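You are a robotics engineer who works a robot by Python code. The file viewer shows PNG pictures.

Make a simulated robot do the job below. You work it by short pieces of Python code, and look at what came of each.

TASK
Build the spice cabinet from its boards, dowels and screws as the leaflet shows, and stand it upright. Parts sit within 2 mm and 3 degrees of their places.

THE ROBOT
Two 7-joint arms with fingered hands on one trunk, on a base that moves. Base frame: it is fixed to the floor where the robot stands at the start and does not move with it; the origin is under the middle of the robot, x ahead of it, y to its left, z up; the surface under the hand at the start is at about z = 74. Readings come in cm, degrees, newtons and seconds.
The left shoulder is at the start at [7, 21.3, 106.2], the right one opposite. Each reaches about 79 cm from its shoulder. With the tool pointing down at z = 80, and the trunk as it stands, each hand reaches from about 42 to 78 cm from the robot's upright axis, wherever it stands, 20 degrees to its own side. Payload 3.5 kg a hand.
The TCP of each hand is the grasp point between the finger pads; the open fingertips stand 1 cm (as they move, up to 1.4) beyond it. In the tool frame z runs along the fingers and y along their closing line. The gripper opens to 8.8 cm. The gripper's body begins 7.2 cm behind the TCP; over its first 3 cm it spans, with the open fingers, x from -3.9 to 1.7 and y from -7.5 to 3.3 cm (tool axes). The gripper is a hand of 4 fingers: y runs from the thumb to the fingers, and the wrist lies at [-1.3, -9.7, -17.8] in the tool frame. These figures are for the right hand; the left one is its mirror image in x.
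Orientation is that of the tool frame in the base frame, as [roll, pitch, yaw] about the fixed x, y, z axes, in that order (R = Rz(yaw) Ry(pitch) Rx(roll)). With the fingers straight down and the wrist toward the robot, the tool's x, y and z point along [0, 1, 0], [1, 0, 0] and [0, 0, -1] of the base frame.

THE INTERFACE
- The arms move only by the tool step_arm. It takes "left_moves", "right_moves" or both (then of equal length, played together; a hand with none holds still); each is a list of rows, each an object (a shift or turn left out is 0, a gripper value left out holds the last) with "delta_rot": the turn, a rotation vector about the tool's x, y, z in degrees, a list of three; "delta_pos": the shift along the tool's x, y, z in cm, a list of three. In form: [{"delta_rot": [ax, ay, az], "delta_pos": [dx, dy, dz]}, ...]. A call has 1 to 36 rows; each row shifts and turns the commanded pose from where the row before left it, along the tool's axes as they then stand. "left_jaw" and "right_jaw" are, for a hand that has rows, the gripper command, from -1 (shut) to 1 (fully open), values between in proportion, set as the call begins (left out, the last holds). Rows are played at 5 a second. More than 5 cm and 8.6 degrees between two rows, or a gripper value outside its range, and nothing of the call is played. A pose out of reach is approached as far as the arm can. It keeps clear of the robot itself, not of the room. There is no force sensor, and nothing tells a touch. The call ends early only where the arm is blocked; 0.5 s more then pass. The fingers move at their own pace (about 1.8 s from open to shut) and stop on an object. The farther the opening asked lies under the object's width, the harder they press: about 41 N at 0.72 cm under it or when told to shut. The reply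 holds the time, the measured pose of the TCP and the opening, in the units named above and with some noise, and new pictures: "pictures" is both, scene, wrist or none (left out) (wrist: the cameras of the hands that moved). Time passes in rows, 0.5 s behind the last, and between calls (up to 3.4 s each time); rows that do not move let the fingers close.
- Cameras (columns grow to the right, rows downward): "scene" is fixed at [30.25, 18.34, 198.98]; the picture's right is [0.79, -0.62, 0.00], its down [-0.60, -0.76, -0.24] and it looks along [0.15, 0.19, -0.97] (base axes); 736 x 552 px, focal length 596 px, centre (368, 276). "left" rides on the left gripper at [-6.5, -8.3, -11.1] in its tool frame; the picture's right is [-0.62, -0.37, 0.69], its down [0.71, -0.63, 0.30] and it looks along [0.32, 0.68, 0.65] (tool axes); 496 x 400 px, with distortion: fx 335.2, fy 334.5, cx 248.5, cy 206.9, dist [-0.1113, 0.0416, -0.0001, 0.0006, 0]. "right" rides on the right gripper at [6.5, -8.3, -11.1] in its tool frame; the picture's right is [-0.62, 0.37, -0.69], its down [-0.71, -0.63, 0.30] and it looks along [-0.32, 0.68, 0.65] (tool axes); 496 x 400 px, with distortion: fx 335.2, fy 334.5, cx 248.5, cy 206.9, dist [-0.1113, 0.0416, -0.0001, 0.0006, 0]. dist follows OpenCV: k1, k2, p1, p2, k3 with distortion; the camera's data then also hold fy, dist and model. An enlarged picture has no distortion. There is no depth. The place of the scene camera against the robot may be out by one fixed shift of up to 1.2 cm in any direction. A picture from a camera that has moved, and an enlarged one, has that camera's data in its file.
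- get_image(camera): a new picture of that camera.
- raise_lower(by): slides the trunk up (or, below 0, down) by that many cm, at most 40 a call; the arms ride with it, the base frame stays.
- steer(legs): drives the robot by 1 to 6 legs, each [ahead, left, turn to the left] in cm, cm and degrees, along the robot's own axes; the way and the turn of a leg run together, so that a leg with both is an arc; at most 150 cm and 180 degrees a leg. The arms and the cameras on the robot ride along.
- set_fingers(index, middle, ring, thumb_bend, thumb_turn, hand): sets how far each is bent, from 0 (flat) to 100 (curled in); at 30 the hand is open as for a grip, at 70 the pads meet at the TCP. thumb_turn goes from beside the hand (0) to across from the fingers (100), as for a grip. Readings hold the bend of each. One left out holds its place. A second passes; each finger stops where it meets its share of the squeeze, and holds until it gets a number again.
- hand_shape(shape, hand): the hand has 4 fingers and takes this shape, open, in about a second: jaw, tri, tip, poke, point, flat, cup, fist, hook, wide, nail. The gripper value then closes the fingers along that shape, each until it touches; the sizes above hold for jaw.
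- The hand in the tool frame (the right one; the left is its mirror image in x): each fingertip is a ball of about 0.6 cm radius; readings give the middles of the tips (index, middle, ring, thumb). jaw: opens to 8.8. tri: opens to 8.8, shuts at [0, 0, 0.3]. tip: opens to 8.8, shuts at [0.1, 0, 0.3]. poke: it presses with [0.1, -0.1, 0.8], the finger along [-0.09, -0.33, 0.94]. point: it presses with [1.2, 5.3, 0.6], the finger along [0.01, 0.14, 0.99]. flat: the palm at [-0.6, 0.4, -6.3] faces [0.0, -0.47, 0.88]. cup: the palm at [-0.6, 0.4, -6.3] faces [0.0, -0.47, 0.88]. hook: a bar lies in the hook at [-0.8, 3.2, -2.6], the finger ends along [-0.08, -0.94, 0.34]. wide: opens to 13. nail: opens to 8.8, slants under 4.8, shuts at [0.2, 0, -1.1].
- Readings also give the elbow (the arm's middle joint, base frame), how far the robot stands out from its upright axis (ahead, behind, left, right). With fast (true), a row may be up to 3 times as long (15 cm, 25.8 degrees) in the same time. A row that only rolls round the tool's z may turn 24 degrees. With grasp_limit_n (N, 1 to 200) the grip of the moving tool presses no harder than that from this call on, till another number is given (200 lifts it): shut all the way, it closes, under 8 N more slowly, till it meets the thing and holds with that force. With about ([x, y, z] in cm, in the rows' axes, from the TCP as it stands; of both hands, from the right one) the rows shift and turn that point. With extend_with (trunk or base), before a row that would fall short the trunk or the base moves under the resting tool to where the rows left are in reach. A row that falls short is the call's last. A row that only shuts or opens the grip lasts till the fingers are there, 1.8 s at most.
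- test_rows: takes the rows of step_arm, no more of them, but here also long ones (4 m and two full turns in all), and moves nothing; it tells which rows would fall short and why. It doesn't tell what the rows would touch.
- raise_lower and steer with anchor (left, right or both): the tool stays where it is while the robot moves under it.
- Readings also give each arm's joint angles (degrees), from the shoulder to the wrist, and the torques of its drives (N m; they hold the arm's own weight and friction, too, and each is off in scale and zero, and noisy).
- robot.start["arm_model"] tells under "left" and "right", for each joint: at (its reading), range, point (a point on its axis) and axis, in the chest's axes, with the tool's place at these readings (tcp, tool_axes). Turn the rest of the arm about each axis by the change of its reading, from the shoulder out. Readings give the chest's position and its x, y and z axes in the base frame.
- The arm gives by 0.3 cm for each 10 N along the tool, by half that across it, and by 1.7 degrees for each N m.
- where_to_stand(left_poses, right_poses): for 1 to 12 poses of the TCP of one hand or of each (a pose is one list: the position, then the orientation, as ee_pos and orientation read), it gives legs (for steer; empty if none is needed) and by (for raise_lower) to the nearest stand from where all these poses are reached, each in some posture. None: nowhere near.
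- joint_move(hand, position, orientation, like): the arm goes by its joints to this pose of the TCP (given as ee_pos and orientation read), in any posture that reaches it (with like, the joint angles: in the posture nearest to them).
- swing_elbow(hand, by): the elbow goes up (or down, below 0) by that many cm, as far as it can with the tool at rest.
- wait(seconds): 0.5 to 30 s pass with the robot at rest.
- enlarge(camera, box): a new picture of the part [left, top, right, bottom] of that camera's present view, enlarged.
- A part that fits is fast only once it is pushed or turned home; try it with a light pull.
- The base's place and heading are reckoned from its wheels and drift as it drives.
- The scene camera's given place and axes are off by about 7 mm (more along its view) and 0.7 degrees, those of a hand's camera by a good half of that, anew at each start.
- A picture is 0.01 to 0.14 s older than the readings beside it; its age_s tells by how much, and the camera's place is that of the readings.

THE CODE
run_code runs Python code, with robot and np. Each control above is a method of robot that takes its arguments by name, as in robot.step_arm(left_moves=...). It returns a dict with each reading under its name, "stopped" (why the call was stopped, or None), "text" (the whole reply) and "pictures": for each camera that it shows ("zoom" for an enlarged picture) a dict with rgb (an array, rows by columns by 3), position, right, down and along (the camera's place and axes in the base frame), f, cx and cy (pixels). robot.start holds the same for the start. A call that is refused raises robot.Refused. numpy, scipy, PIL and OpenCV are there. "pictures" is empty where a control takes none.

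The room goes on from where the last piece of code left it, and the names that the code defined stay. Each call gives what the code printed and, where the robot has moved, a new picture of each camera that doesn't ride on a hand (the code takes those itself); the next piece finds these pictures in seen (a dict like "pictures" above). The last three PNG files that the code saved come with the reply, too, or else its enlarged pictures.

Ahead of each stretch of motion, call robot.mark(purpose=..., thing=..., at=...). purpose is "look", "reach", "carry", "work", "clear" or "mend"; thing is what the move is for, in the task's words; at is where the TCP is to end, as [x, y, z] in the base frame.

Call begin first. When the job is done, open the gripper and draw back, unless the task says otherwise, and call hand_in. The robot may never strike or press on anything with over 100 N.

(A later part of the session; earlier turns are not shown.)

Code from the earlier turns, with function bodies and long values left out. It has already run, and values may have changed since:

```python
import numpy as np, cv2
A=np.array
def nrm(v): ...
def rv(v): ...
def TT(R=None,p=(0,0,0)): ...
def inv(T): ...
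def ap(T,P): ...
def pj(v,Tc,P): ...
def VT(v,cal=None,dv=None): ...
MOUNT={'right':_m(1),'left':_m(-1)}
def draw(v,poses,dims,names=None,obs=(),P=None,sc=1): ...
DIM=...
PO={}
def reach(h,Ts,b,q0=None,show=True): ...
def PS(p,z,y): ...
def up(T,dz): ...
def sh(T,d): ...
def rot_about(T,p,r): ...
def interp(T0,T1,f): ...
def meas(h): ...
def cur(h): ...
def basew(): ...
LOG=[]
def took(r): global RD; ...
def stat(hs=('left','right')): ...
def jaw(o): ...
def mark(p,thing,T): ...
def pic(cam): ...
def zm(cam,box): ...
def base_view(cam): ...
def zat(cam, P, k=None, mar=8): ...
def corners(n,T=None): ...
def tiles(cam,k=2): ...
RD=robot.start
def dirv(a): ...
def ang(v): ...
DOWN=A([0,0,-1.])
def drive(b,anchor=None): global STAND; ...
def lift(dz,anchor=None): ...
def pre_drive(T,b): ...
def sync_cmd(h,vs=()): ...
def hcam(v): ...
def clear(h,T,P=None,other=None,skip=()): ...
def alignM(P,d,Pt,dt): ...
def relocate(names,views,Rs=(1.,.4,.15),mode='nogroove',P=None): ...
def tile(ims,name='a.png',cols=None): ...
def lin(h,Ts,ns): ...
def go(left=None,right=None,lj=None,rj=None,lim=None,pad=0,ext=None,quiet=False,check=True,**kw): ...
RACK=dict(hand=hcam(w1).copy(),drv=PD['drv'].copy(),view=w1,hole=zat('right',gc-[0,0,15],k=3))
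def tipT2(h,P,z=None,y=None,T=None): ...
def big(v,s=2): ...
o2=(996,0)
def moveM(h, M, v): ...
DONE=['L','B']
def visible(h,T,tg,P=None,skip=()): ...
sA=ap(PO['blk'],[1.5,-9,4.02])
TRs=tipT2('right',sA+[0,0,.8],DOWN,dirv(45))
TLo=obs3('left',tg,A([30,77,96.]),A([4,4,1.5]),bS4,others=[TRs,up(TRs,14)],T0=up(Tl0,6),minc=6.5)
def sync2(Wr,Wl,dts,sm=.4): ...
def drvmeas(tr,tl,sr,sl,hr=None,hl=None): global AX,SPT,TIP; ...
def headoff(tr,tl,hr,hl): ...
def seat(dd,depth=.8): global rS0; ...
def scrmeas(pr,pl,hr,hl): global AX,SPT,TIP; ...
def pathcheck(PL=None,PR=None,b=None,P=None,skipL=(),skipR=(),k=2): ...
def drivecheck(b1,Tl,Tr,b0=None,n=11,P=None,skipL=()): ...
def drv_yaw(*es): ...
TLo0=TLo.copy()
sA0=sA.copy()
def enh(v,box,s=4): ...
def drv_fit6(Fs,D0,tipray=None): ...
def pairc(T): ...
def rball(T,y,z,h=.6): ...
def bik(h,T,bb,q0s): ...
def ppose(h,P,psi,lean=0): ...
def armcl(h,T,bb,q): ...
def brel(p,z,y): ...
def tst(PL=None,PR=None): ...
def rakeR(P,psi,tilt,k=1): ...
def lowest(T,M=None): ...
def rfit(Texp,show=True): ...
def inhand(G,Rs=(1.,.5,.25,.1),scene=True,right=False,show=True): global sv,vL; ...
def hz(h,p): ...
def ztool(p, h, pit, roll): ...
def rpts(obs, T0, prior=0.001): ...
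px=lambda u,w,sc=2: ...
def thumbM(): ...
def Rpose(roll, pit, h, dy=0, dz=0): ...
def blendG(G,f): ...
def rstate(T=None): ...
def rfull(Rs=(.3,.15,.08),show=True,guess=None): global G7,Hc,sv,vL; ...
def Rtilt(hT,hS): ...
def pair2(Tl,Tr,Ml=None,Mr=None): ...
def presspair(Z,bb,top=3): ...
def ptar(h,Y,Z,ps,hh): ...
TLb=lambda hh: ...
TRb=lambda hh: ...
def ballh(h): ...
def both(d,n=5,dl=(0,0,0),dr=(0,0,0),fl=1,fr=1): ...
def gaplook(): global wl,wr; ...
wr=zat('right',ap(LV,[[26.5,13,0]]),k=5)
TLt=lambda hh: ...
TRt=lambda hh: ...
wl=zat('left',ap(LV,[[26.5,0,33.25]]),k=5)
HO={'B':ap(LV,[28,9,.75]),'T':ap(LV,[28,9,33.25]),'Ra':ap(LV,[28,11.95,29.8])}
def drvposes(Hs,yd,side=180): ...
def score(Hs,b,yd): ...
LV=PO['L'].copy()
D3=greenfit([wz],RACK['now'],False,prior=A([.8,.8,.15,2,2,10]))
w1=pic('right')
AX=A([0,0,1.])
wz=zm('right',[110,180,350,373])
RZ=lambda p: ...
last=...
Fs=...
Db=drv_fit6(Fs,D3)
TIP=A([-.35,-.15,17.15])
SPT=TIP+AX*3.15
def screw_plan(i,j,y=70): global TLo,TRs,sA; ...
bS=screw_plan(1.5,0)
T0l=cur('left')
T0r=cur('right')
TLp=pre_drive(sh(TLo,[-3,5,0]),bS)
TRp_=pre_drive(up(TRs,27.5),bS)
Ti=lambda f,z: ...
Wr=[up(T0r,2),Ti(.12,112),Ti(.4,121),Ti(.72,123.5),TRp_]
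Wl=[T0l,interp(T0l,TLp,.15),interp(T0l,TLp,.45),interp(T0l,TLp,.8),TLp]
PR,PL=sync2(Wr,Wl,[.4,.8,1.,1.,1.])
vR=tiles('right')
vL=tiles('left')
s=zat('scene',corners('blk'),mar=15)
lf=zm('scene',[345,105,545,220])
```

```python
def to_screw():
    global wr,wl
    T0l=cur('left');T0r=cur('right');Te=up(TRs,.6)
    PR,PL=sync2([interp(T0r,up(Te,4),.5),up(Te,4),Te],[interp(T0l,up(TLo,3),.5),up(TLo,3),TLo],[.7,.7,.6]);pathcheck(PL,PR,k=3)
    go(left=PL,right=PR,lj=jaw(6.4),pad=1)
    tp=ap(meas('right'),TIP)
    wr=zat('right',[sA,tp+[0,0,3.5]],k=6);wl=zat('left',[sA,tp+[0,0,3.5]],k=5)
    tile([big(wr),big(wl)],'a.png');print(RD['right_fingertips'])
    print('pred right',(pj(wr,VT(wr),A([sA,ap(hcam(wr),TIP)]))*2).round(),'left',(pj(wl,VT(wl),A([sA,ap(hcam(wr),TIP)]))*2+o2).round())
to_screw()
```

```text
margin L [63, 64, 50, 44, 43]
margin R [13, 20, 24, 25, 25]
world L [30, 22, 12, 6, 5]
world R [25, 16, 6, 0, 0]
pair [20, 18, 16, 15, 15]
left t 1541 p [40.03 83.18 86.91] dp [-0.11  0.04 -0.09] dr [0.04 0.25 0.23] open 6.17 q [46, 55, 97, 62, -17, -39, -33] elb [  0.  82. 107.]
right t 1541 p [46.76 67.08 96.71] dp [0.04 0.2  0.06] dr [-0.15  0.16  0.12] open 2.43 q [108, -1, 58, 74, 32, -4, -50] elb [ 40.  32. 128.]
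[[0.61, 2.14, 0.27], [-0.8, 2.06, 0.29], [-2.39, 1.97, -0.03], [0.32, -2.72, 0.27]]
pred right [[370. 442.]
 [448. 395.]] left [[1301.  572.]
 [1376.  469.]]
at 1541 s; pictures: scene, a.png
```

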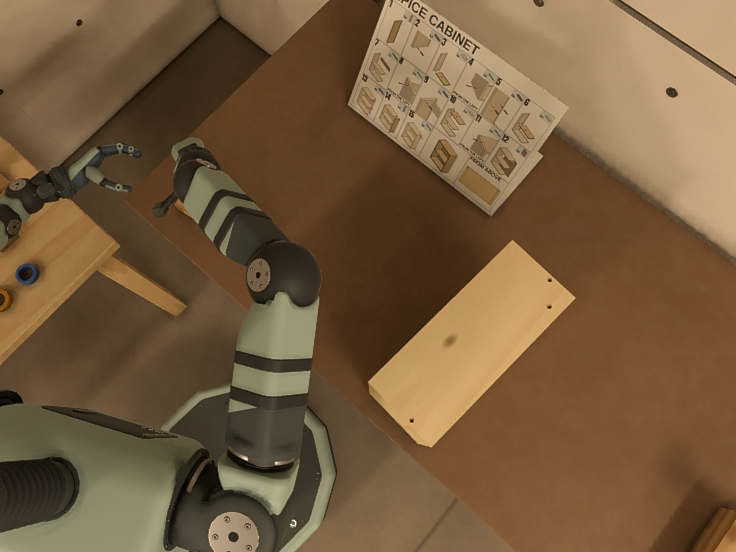

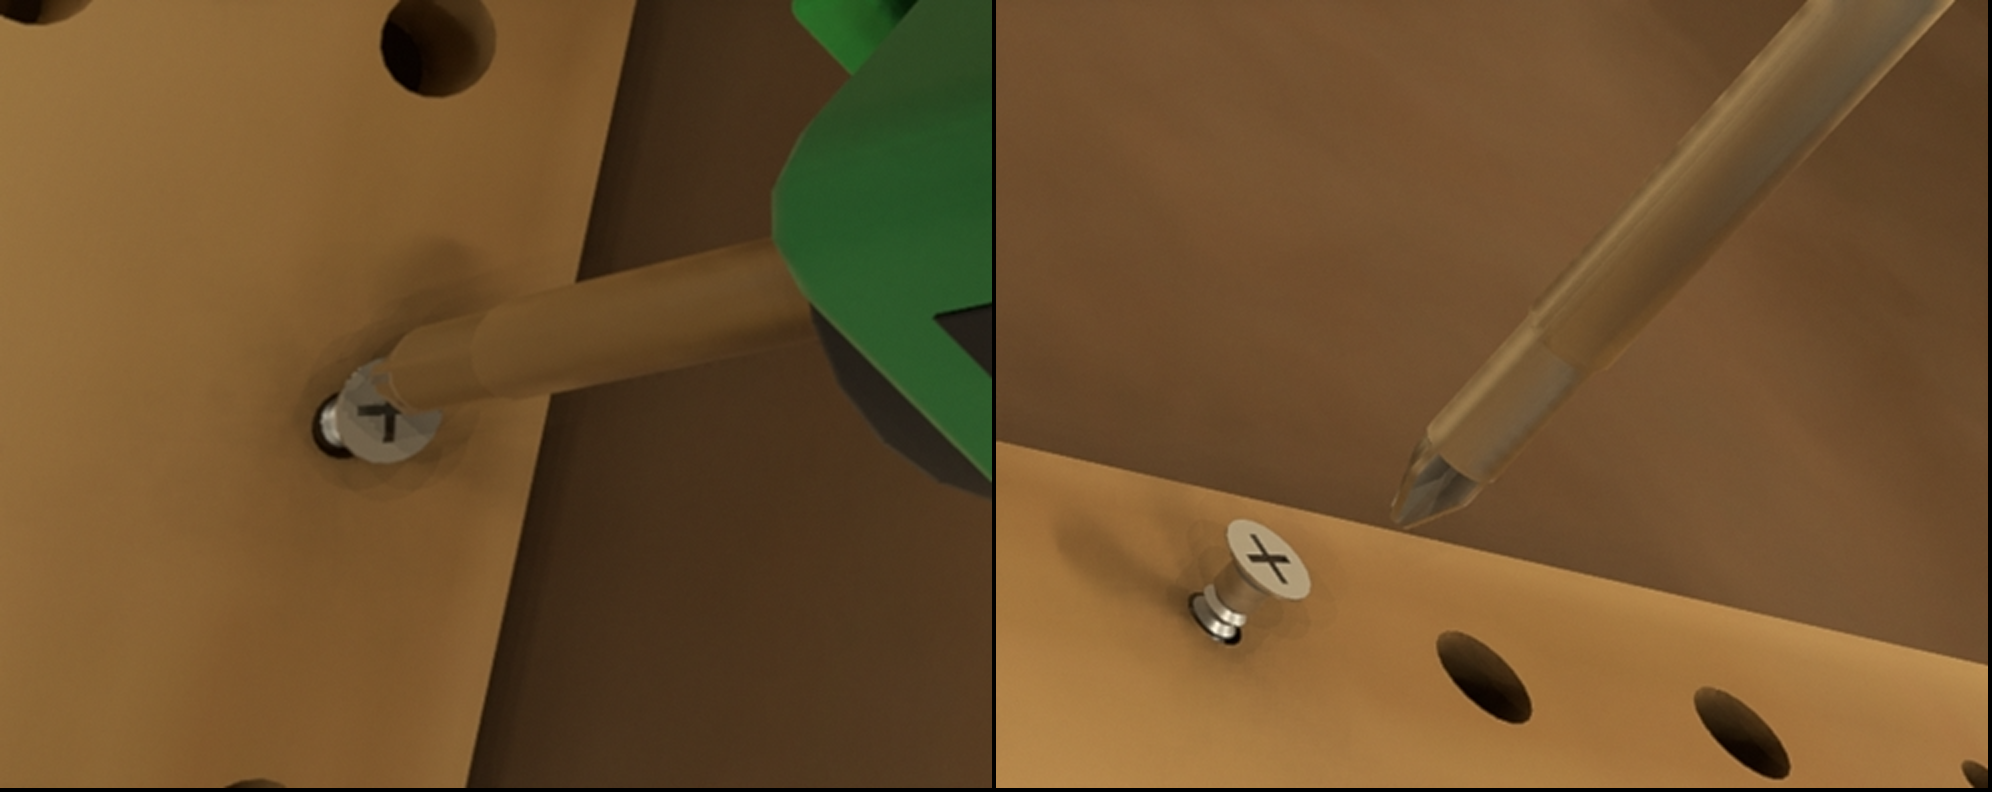

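```python
tile([enh(wr,(300,290,560,480),4)],'a.png')
Pt,d,Ps=drvmeas((352,384),(1399,522),[(500,304),(770,238),(515,397),(812,343)],[(1533,316),(1808,2),(1607,368),(1953,2)],(390,411),(1268.5,559))
```

```text
tip [46.38 66.77 79.48] [0.088 0.088] dir [-0.034  0.005 -0.999] TIP [ 0.18 -0.4  17.2 ] AX [ 0.031 -0.005  0.999]
head [47.07 66.88 78.04] [0.006 0.006] [ 0.7   0.12 -1.43]
at 1541 s; pictures: a.png
```

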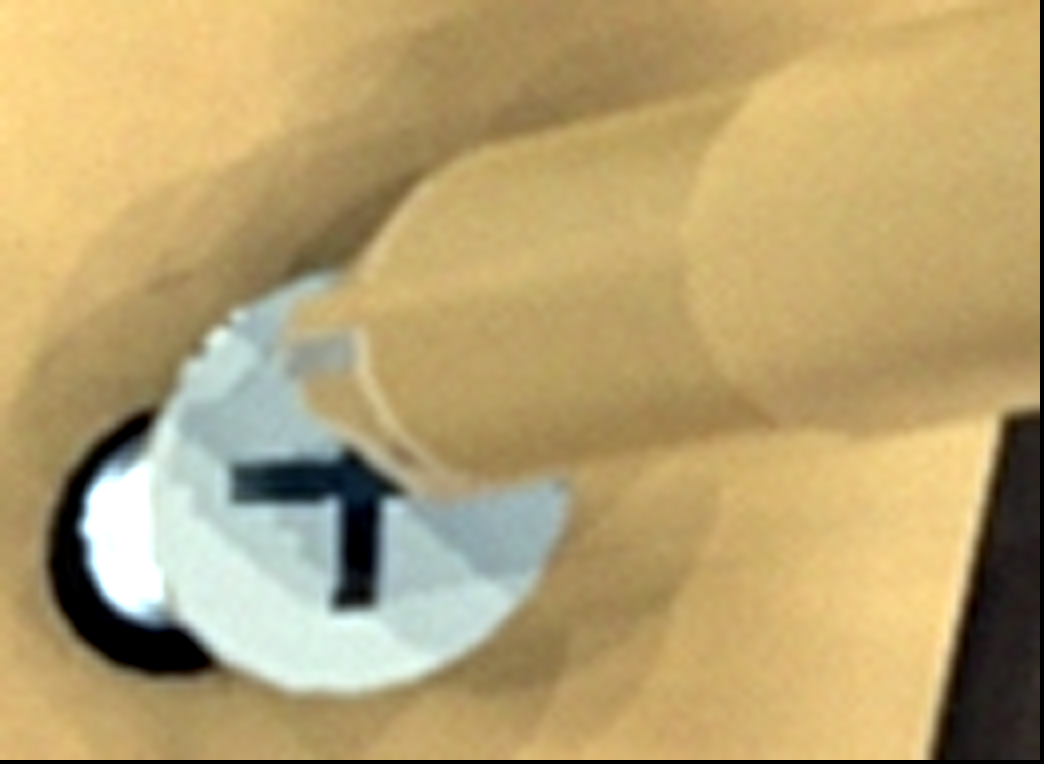

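```python
Pt,d,Ps=drvmeas((371,380),(1399,522),[(500,304),(770,238),(515,397),(812,343)],[(1533,316),(1808,2),(1607,368),(1953,2)],(390,411),(1268.5,559))
def over_head():
    global wr,wl
    T1=moveM('right',alignM(Pt,d,Ps+[0,0,.35],DOWN),wr)
    go(right=lin('right',[up(T1,.35),T1],[2,2]),pad=1,quiet=True)
    wr=zat('right',[Ps,Ps+[0,0,3]],k=6);wl=zat('left',[Ps,Ps+[0,0,3]],k=6)
    q=(pj(wr,VT(wr),A([Ps]))[0]*2).astype(int)//20*20;box=(q[0]-120,q[1]-100,q[0]+180,q[1]+100);print('box',box)
    tile([big(wr),big(wl)],'a.png');tile([enh(wr,box,4)],'b.png')
over_head()
```

```text
tip [46.43 66.79 79.49] [0.026 0.026] dir [-0.034  0.005 -0.999] TIP [ 0.14 -0.36 17.19] AX [ 0.031 -0.005  0.999]
head [47.07 66.88 78.04] [0.006 0.006] [ 0.64  0.09 -1.45]
box (np.int64(320), np.int64(300), np.int64(620), np.int64(500))
at 1542 s; pictures: scene, a.png, b.png
```

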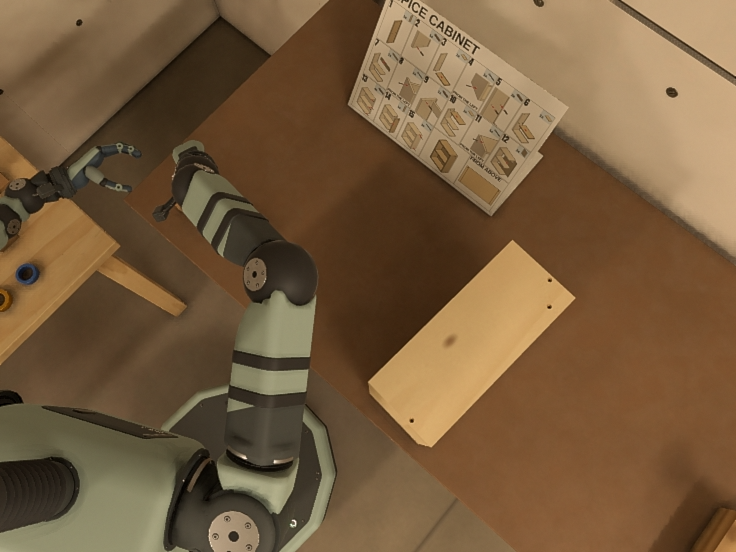

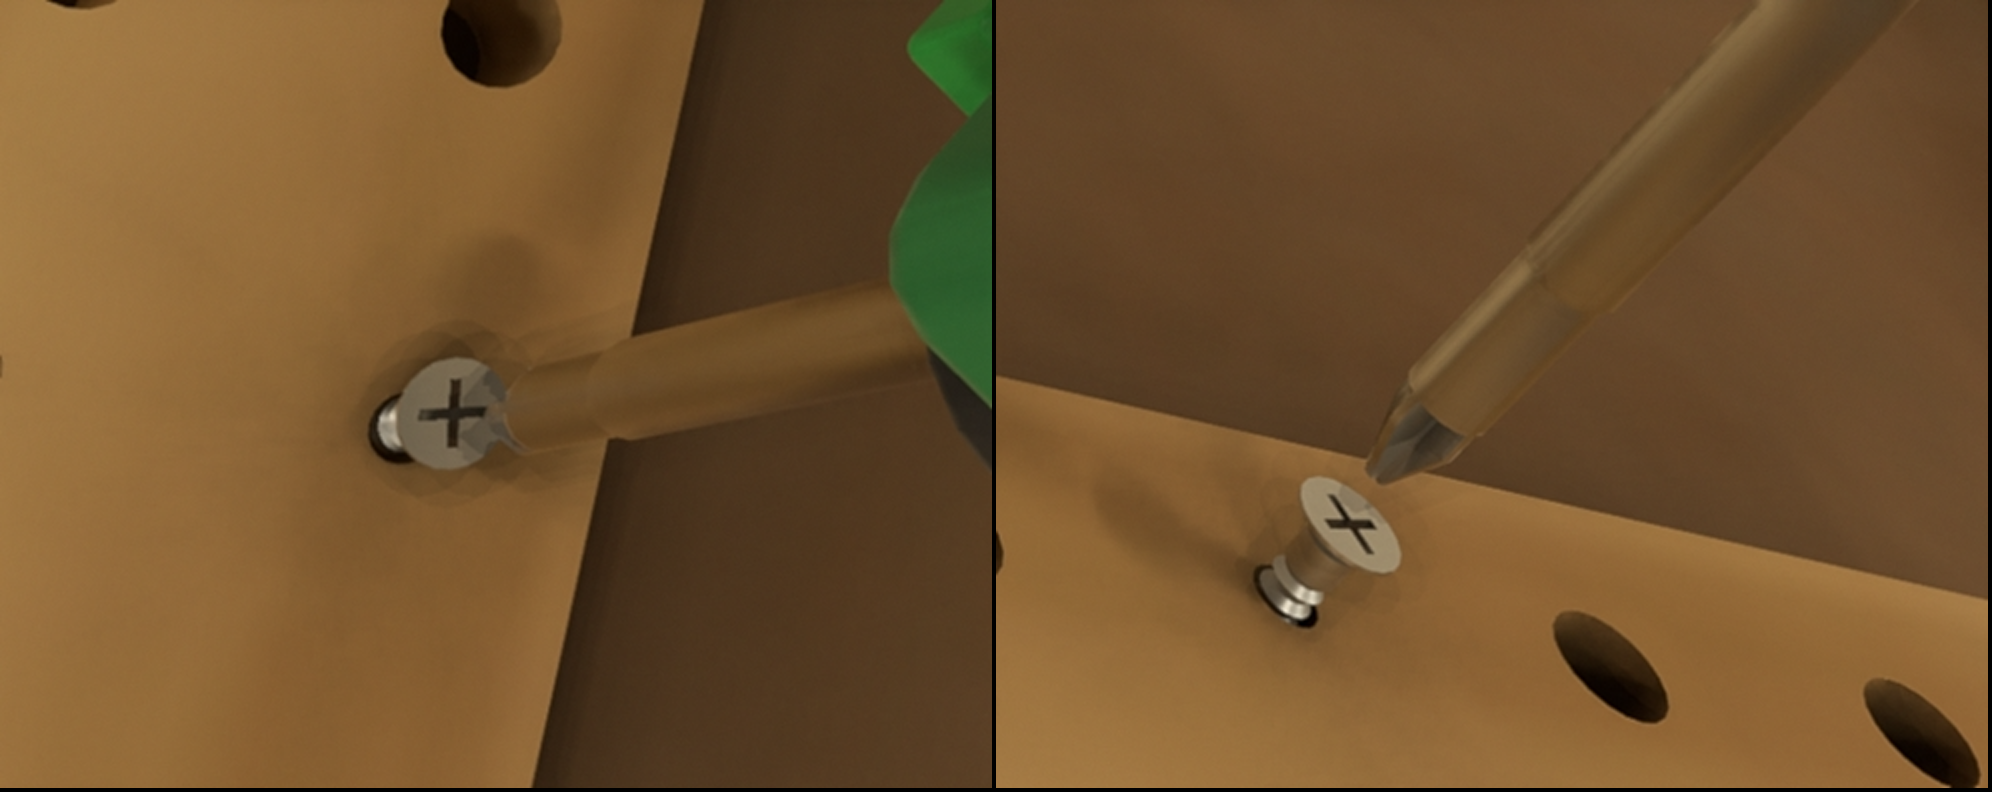

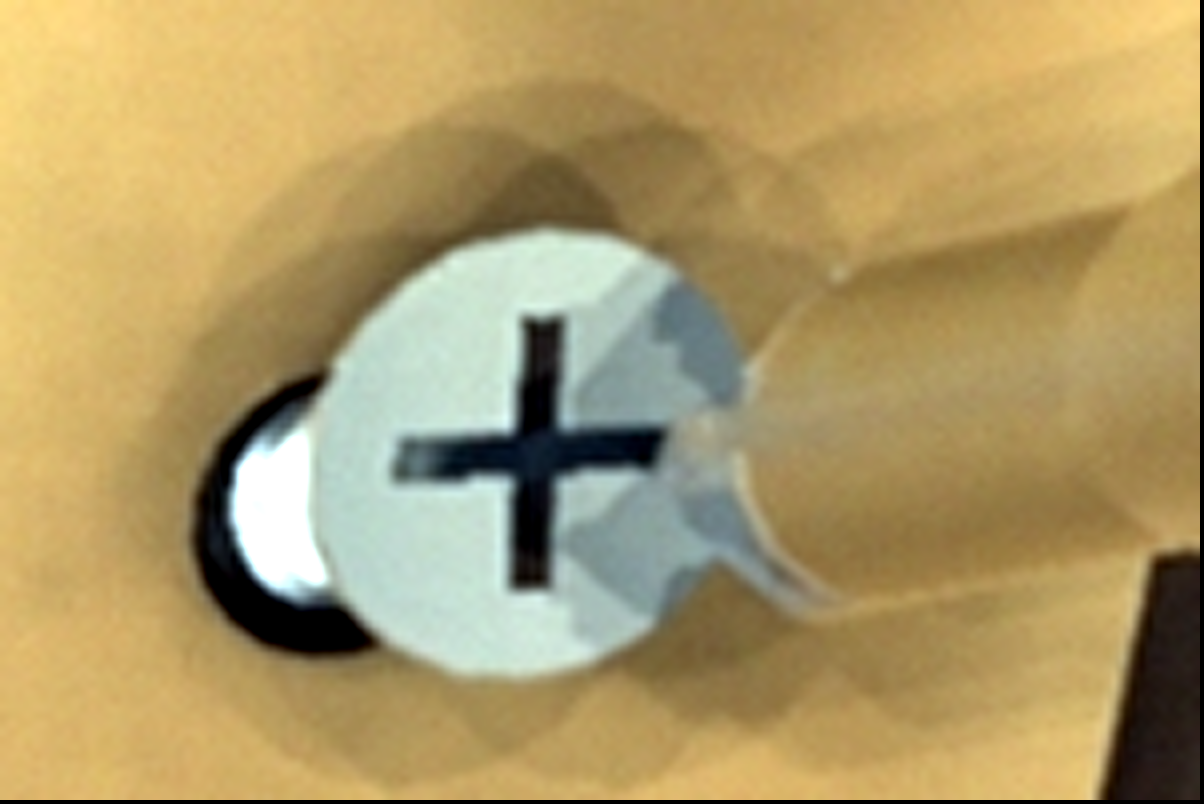

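```python
def seat_it(tr,tl,hr,hl):
    global wr,wl,Pt,Ps
    Pt,Ps=headoff(tr,tl,hr,hl)
    mark('work','seat the bit in the screw',up(cur('right'),-1.1))
    seat(Ps-Pt)
    wr=zat('right',[Ps,Ps+[0,0,3]],k=6);wl=zat('left',[Ps,Ps+[0,0,3]],k=6)
    tile([big(wr),big(wl)],'a.png')
seat_it((486.5,420.3),(1375,477),(454.3,413),(1351,524))
```

```text
[-0.14  0.04 -0.36] [0.022 0.022 0.002 0.002]
right t 1544 p [46.77 67.37 94.86] dp [0.1  0.27 0.46] dr [ 0.22 -0.36 -0.16] open 2.44 q [107, -3, 56, 74, 31, 0, -50] elb [ 40.  33. 127.]
[-0.6 -2.  -5.9]
at 1544 s; pictures: scene, a.png
```

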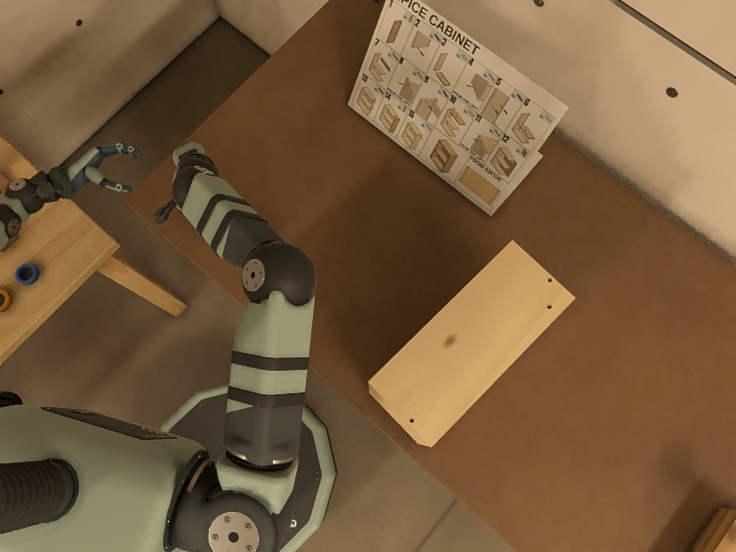

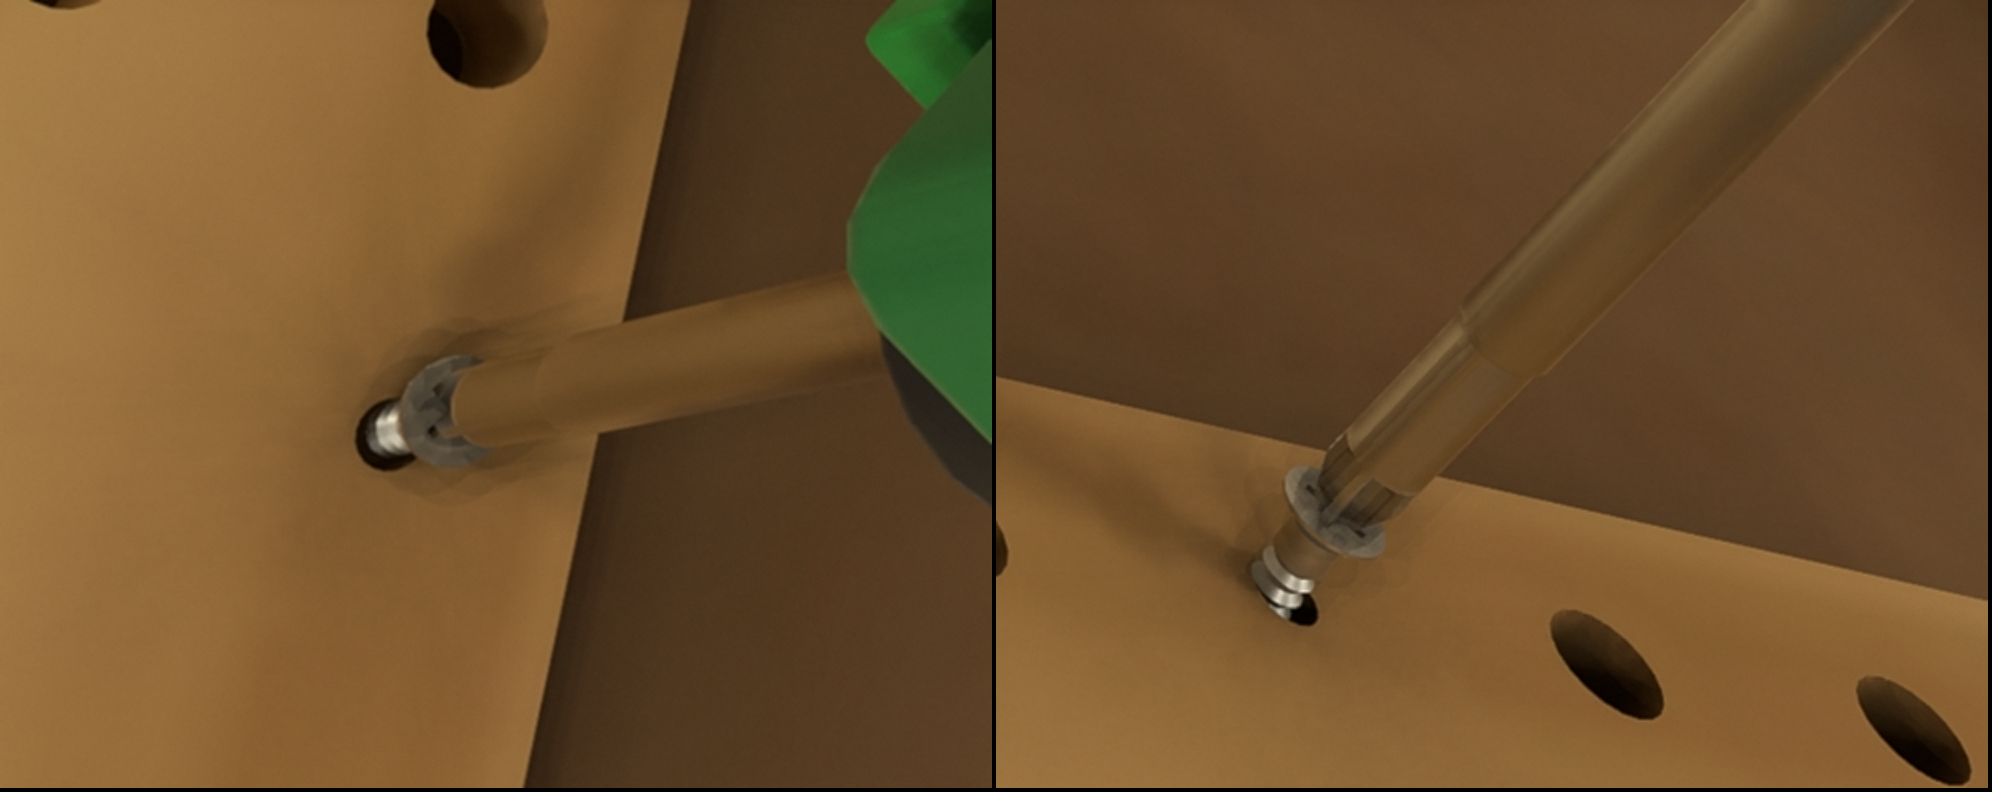

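```python
def lift_screw(dxy=(0,0),what='screw for the right side'):
    global wr,wl
    T6=sh(cur('right'),[dxy[0],dxy[1],0])
    mark('carry',what,up(T6,6))
    go(right=[(up(T6,1.2),2.5),(up(T6,3.6),4),(up(T6,5.5),7)])
    tp=ap(meas('right'),TIP)
    wr=zat('right',tp+[0,0,-1],k=6);wl=zat('left',[tp+[0,0,-3.4],tp+[0,0,1.5]],k=5)
    tile([big(wr),big(wl)],'a.png');print(RD['right_fingertips'])
lift_screw((-.02,-.1))
```

```text
right t 1548 p [ 46.76  67.3  100.05] dp [0.11 0.3  0.15] dr [ 0.1  -0.1  -0.17] open 2.49 q [112, -1, 60, 75, 36, -4, -49] elb [ 39.  32. 130.]
[[0.26, 2.06, 0.33], [-0.99, 2.1, 0.33], [-2.18, 2.11, 0.05], [-0.03, -2.61, 0.19]]
at 1547 s; pictures: scene, a.png
```

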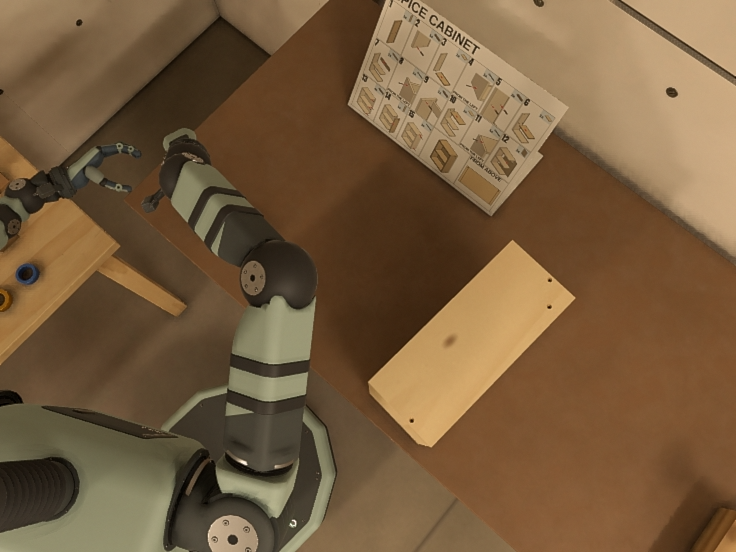

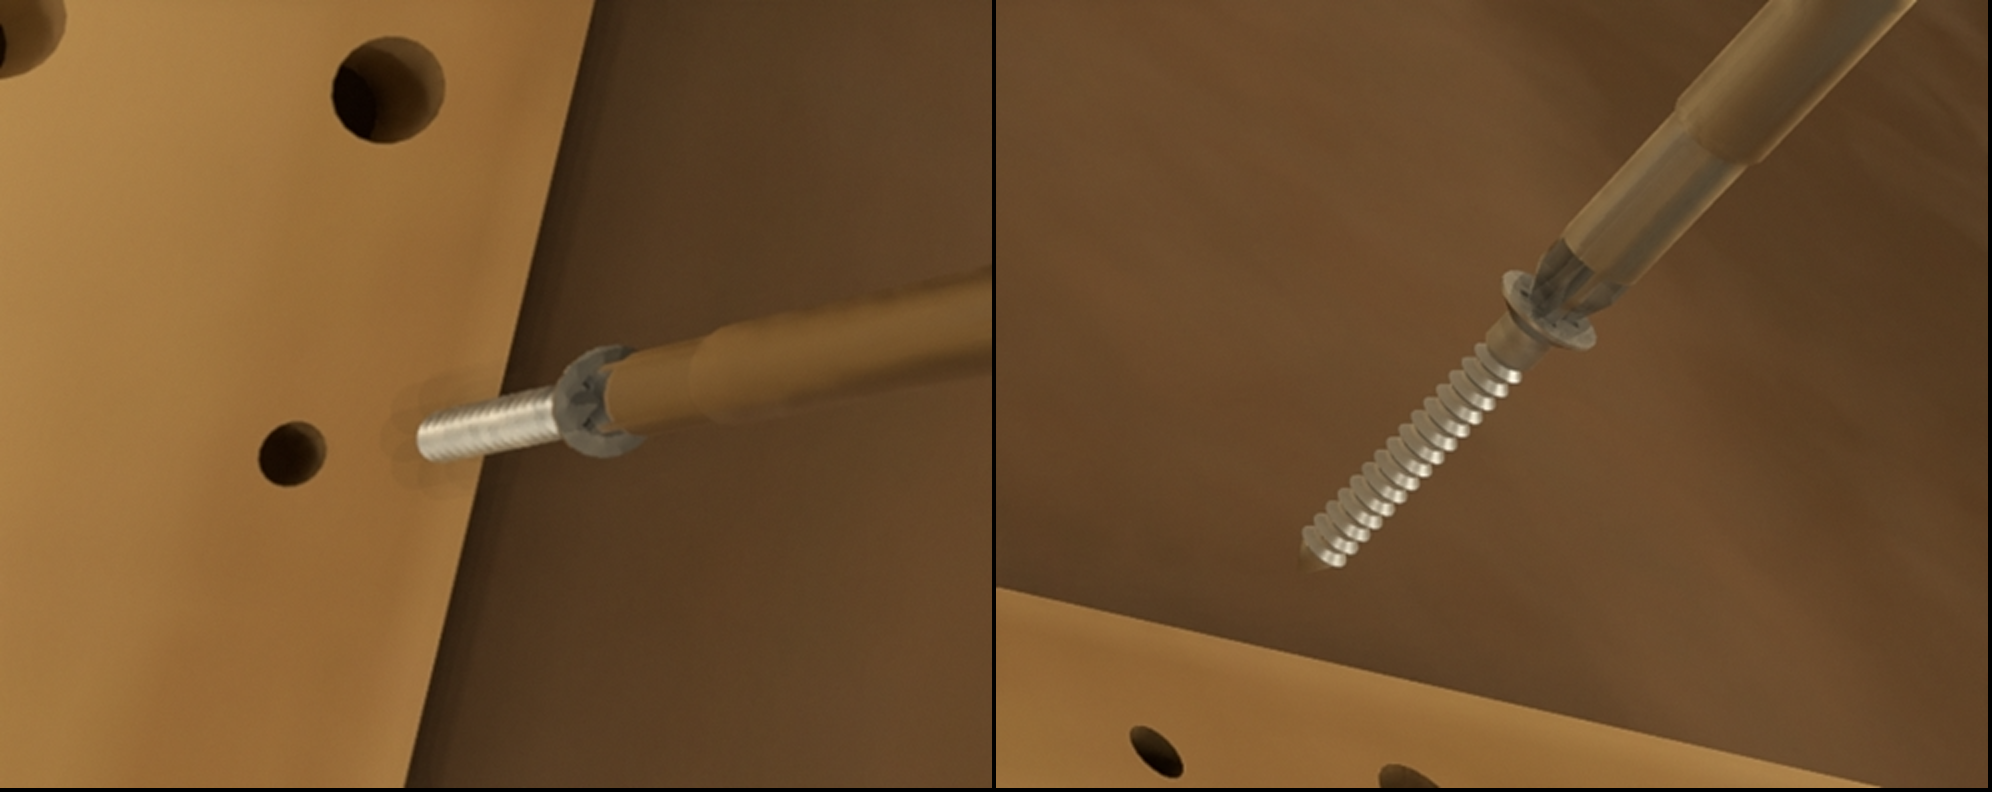

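```python
Sp,Hd=scrmeas((424,440),(1303,572),(606,401),(1549,309))
print(visible('left',cur('left'),A([ap(LV,[26.5,0,.75])]),PO,DONE),visible('left',cur('left'),A([ap(LV,[26.5,0,33.25])]),PO,DONE))
tile([big(draw(pic('left'),PO,DIM,DONE))],'a.png')
Hs=HO['B']=ap(LV,[28,9,.75])
def watch(Hs,yd,d=7,dz=-5,tilt=0,sw=0):
    GL=drvposes(Hs,yd)[1];T=rot_about(GL@TT(None,[0,0,-d]),Hs,[0,0,sw]) if sw else GL@TT(None,[0,0,-d])
    return up(T,dz)@TT(rv([0,tilt,0]))
for d,dz,tl in((7,-5,0),(7,-3,10),(7,0,15),(7,0,25),(5,0,25),(5,-3,20),(9,0,20)):
    T=watch(Hs,30,d,dz,tl);C_l=T@MOUNT['left'];print(d,dz,tl,T[:3,2].round(2),visible('left',T,A([Hs+[0,0,.1],Hs+[0,0,4]]),PO,DONE),pj(base_view('left'),C_l,A([Hs,Hs+[0,0,4]])).round().tolist(),round(clear('left',T),1),round(clear('left',T,other=up(drvposes(Hs,30)[0],3.5),skip=DONE),1))
out=[]
for b in([-2,32,-10],[-2,32,-18],[-2,32,-25],[-5,30,-12],[-6,28,-10],[-6,28,-18],[-8,26,-5],[-2,28,-18],[-6,33,-15]):
    b=b+[120]
    print(b,[(dy,(score(Hs,b,b[2]+dy) or [0])[0]) for dy in(30,40,50)])
```

```text
SPT [-0.02 -0.42 20.41] len 3.48 ax [ 0.028 -0.01   1.   ] dir [ 0.004 -0.002 -1.   ] [0.009 0.009 0.006 0.006]
False False
7 -5 0 [-0.87 -0.5   0.  ] False [[248.0, 373.0], [286.0, 342.0]] 5.4 4.2
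7 -3 10 [-0.85 -0.49 -0.17] False [[261.0, 376.0], [291.0, 347.0]] 8.6 3.3
7 0 15 [-0.84 -0.48 -0.26] False [[259.0, 388.0], [282.0, 363.0]] 11.7 2.8
7 0 25 [-0.78 -0.45 -0.42] False [[291.0, 374.0], [309.0, 349.0]] 12.0 2.8
5 0 25 [-0.78 -0.45 -0.42] False [[270.0, 380.0], [287.0, 355.0]] 12.0 1.0
5 -3 20 [-0.81 -0.47 -0.34] False [[268.0, 368.0], [291.0, 339.0]] 8.9 1.6
9 0 20 [-0.81 -0.47 -0.34] False [[294.0, 376.0], [316.0, 351.0]] 11.9 4.4
[-2, 32, -10, 120] [(30, 15), (40, 16), (50, 18)]
[-2, 32, -18, 120] [(30, 18), (40, 20), (50, 22)]
[-2, 32, -25, 120] [(30, 20), (40, 22), (50, 24)]
[-5, 30, -12, 120] [(30, 18), (40, 20), (50, 22)]
[-6, 28, -10, 120] [(30, 18), (40, 20), (50, 22)]
[-6, 28, -18, 120] [(30, 21), (40, 23), (50, 25)]
[-8, 26, -5, 120] [(30, 18), (40, 20), (50, 22)]
[-2, 28, -18, 120] [(30, 18), (40, 21), (50, 23)]
[-6, 33, -15, 120] [(30, 20), (40, 21), (50, 23)]
at 1547 s; pictures: a.png
```

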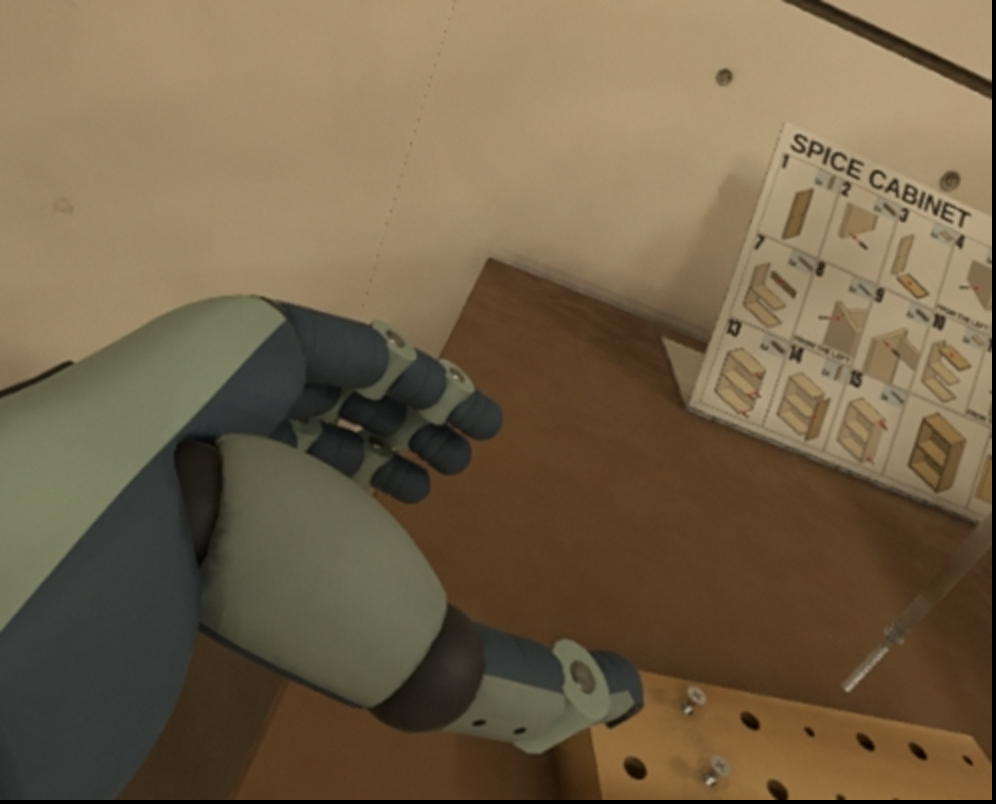

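```python
def watch(Hs,yd,a=15,r=12,h=8,yw=20,pt=15):
    z=nrm(dirv(yd+a+180+yw)*np.cos(np.radians(pt))+A(DOWN)*np.sin(np.radians(pt)))
    return PS(Hs+dirv(yd+a)*r+[0,0,h],z,dirv(yd+a+yw-90))
yd=25;bH=[-2,32,-20,120];Tr,GL=drvposes(Hs,yd);cr=(up(Tr,3.5)@MOUNT['right'])[:3,3]
for a,r,h,yw,pt in((0,12,8,0,15),(0,12,8,15,15),(10,12,8,15,15),(10,11,7.5,20,10),(15,12,8,10,15),(10,10,7.5,25,10),(20,12,8,10,15)):
    T=watch(Hs,yd,a,r,h,yw,pt);C_l=T@MOUNT['left']
    print((a,r,h,yw,pt),visible('left',T,A([Hs+[0,0,.1],Hs+[0,0,4.5]]),PO,DONE),pj(base_view('left'),C_l,A([Hs,Hs+[0,0,4]])).round().tolist(),round(clear('left',T),1),round(clear('left',T,other=up(Tr,3.5),skip=DONE),1),'az',round(ang(C_l[:3,3]-Hs)),round(ang(cr-Hs)),bik('left',T,bH,[[95,27,85,50,0,-60,0]]))
print(score(Hs,bH,yd))
```

```text
(0, 12, 8, 0, 15) True [[341.0, 337.0], [372.0, 305.0]] 5.2 8.5 az 47 163 (52, [92, 29, 70, 63, -10, -62, -10])
(0, 12, 8, 15, 15) True [[360.0, 375.0], [396.0, 344.0]] 5.2 8.1 az 54 163 (61, [95, 38, 67, 83, -9, -38, -10])
(10, 12, 8, 15, 15) True [[360.0, 375.0], [396.0, 344.0]] 5.2 8.3 az 64 163 (46, [97, 47, 67, 98, -7, -22, -11])
(10, 11, 7.5, 20, 10) False [[344.0, 392.0], [384.0, 360.0]] 4.6 7.4 az 68 163 (41, [93, 49, 67, 103, -12, -14, -10])
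(15, 12, 8, 10, 15) True [[354.0, 361.0], [388.0, 330.0]] 5.2 8.7 az 67 163 (44, [97, 49, 67, 100, -6, -22, -12])
(10, 10, 7.5, 25, 10) False [[336.0, 402.0], [377.0, 370.0]] 4.6 6.3 az 72 163 (35, [93, 49, 67, 109, -12, -4, -11])
(20, 12, 8, 10, 15) True [[354.0, 361.0], [388.0, 330.0]] 5.2 8.8 az 72 163 (37, [98, 53, 66, 107, -5, -13, -12])
(22, [137, 38, 77, 111, 59, -19, -50], [93, 31, 73, 88, -18, -41, 4])
at 1547 s; pictures: none, as the robot has not moved
```

```python
AX=nrm(A([.028,-.008,1.]));TIP=SPT-AX*3.15
def hole_plan(nm,yd_,b):
    global Hs,yd,bH,TRh,TLw,TLp,TRp_,PR,PL
    Hs=HO[nm];yd=yd_;bH=b
    TRh=tipT2('right',Hs+[0,0,3.15],DOWN,dirv(yd));TLw=watch(Hs,yd,10,12,8,5,15)
    TLp=pre_drive(up(TLw,2),bH);TRp_=pre_drive(up(TRh,3.2),bH);print(TLp[:3,3].round(1),ap(TRp_,SPT).round(1))
    drivecheck(bH,TLp,TRp_)
    T0l=cur('left');T0r=cur('right')
    Ti=lambda T0,T1,f,g:(lambda T:up(T,T0[2,3]+g*(T1[2,3]-T0[2,3])-T[2,3]))(interp(T0,T1,f))
    Wr=[Ti(T0r,TRp_,f,g) for f,g in((.03,.15),(.25,.5),(.6,.85),(1,1))]
    Wl=[Ti(T0l,TLp,f,g) for f,g in((.02,.15),(.2,.55),(.6,.9),(1,1))]
    PR,PL=sync2(Wr,Wl,[.5,.9,1.,1.]);print(len(PR));pathcheck(PL,PR,k=2);tst(PL,PR)
hole_plan('B',25,[-2,32,-20,120])
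```

```text
[ 46.7  57.6 112. ] [ 44.6  45.8 105.2]
[[32 32 32 28 24 19 15 12  9  7  7]
 [25 24 21 17 13 10  6  3  3  3  3]
 [ 0  0  0 -1 -1 -1 -1 -1 -2 -2 -2]]
19
margin L [52, 50, 54, 59, 56, 53, 51, 52, 54, 56]
margin R [24, 25, 28, 31, 34, 31, 28, 25, 22, 21]
world L [6, 8, 13, 17, 21, 25, 28, 30, 31, 32]
world R [3, 5, 9, 13, 17, 20, 24, 25, 25, 25]
pair [15, 15, 15, 15, 14, 13, 12, 11, 10, 10]
every row is in reach
at 1547 s; pictures: scene
```

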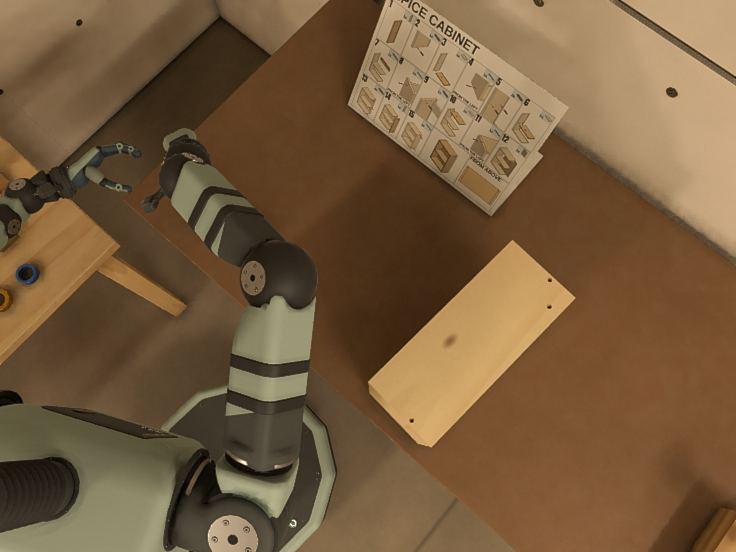

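```python
def hole_go(what):
    global vR,vL,LV
    mark('carry',what,TRh)
    go(left=PL,right=PR);drive(bH[:3])
    vR=tiles('right');vL=tiles('left')
    relocate(DONE,vR+vL,Rs=(1.5,.7,.3,.15),mode='sil');sync_cmd('left',vL);sync_cmd('right',vR)
    tile([big(draw(pic('right'),PO,DIM,DONE,P=[ap(meas('right'),SPT)])),big(draw(pic('left'),PO,DIM,DONE,P=[ap(meas('right'),SPT)]))],'a.png');stat();print(RD['right_fingertips'],basew(),(ap(meas('right'),SPT)-Hs).round(2))
hole_go('screw for the bottom')
w=zat('right',[ap(LV,[26.5,0,0]),ap(LV,[26.5,14,0])],mar=10);tile([big(w)],'b.png')
```

```text
left t 1552 p [ 46.48  57.63 111.9 ] dp [-0.19  0.01 -0.08] dr [ 0.3  -0.05  0.1 ] open 6.17 q [82, 45, 97, 89, 21, -36, -25] elb [ 10.  82. 118.]
right t 1552 p [ 44.27  46.56 125.7 ] dp [0.11 0.33 0.12] dr [-0.12 -0.16  0.1 ] open 2.47 q [150, 33, 70, 102, 56, -31, -50] elb [ 34.  11. 142.]
base [ -1.6  32.  -19.6 120.2]
edges 237 med 0.011 p90 0.059 | pts 3 med 0.008 max 0.099
stand 32 shift at work [-0.55 -0.49 -0.  ] yaw -0.57 [0.05 0.05 0.08]
left t 1555 p [ 48.01  16.09 111.88] dp [ 0.04  0.07 -0.13] dr [ 0.05 -0.05 -0.03] open 6.17 q [82, 45, 97, 89, 21, -36, -25] elb [ 40.  60. 117.]
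right t 1555 p [ 38.46   9.79 125.77] dp [ 0.    0.02 -0.  ] dr [-0.13  0.08 -0.05] open 2.47 q [150, 33, 70, 102, 56, -31, -50] elb [  6.  -8. 142.]
[[0.44, 2.06, 0.36], [-0.87, 1.91, 0.27], [-2.32, 1.97, 0.0], [0.14, -2.63, 0.35]] [ -1.88406722  31.99284966 -20.14363678 120.22      ] [0.04 0.11 3.39]
at 1555 s; pictures: scene, a.png, b.png
```

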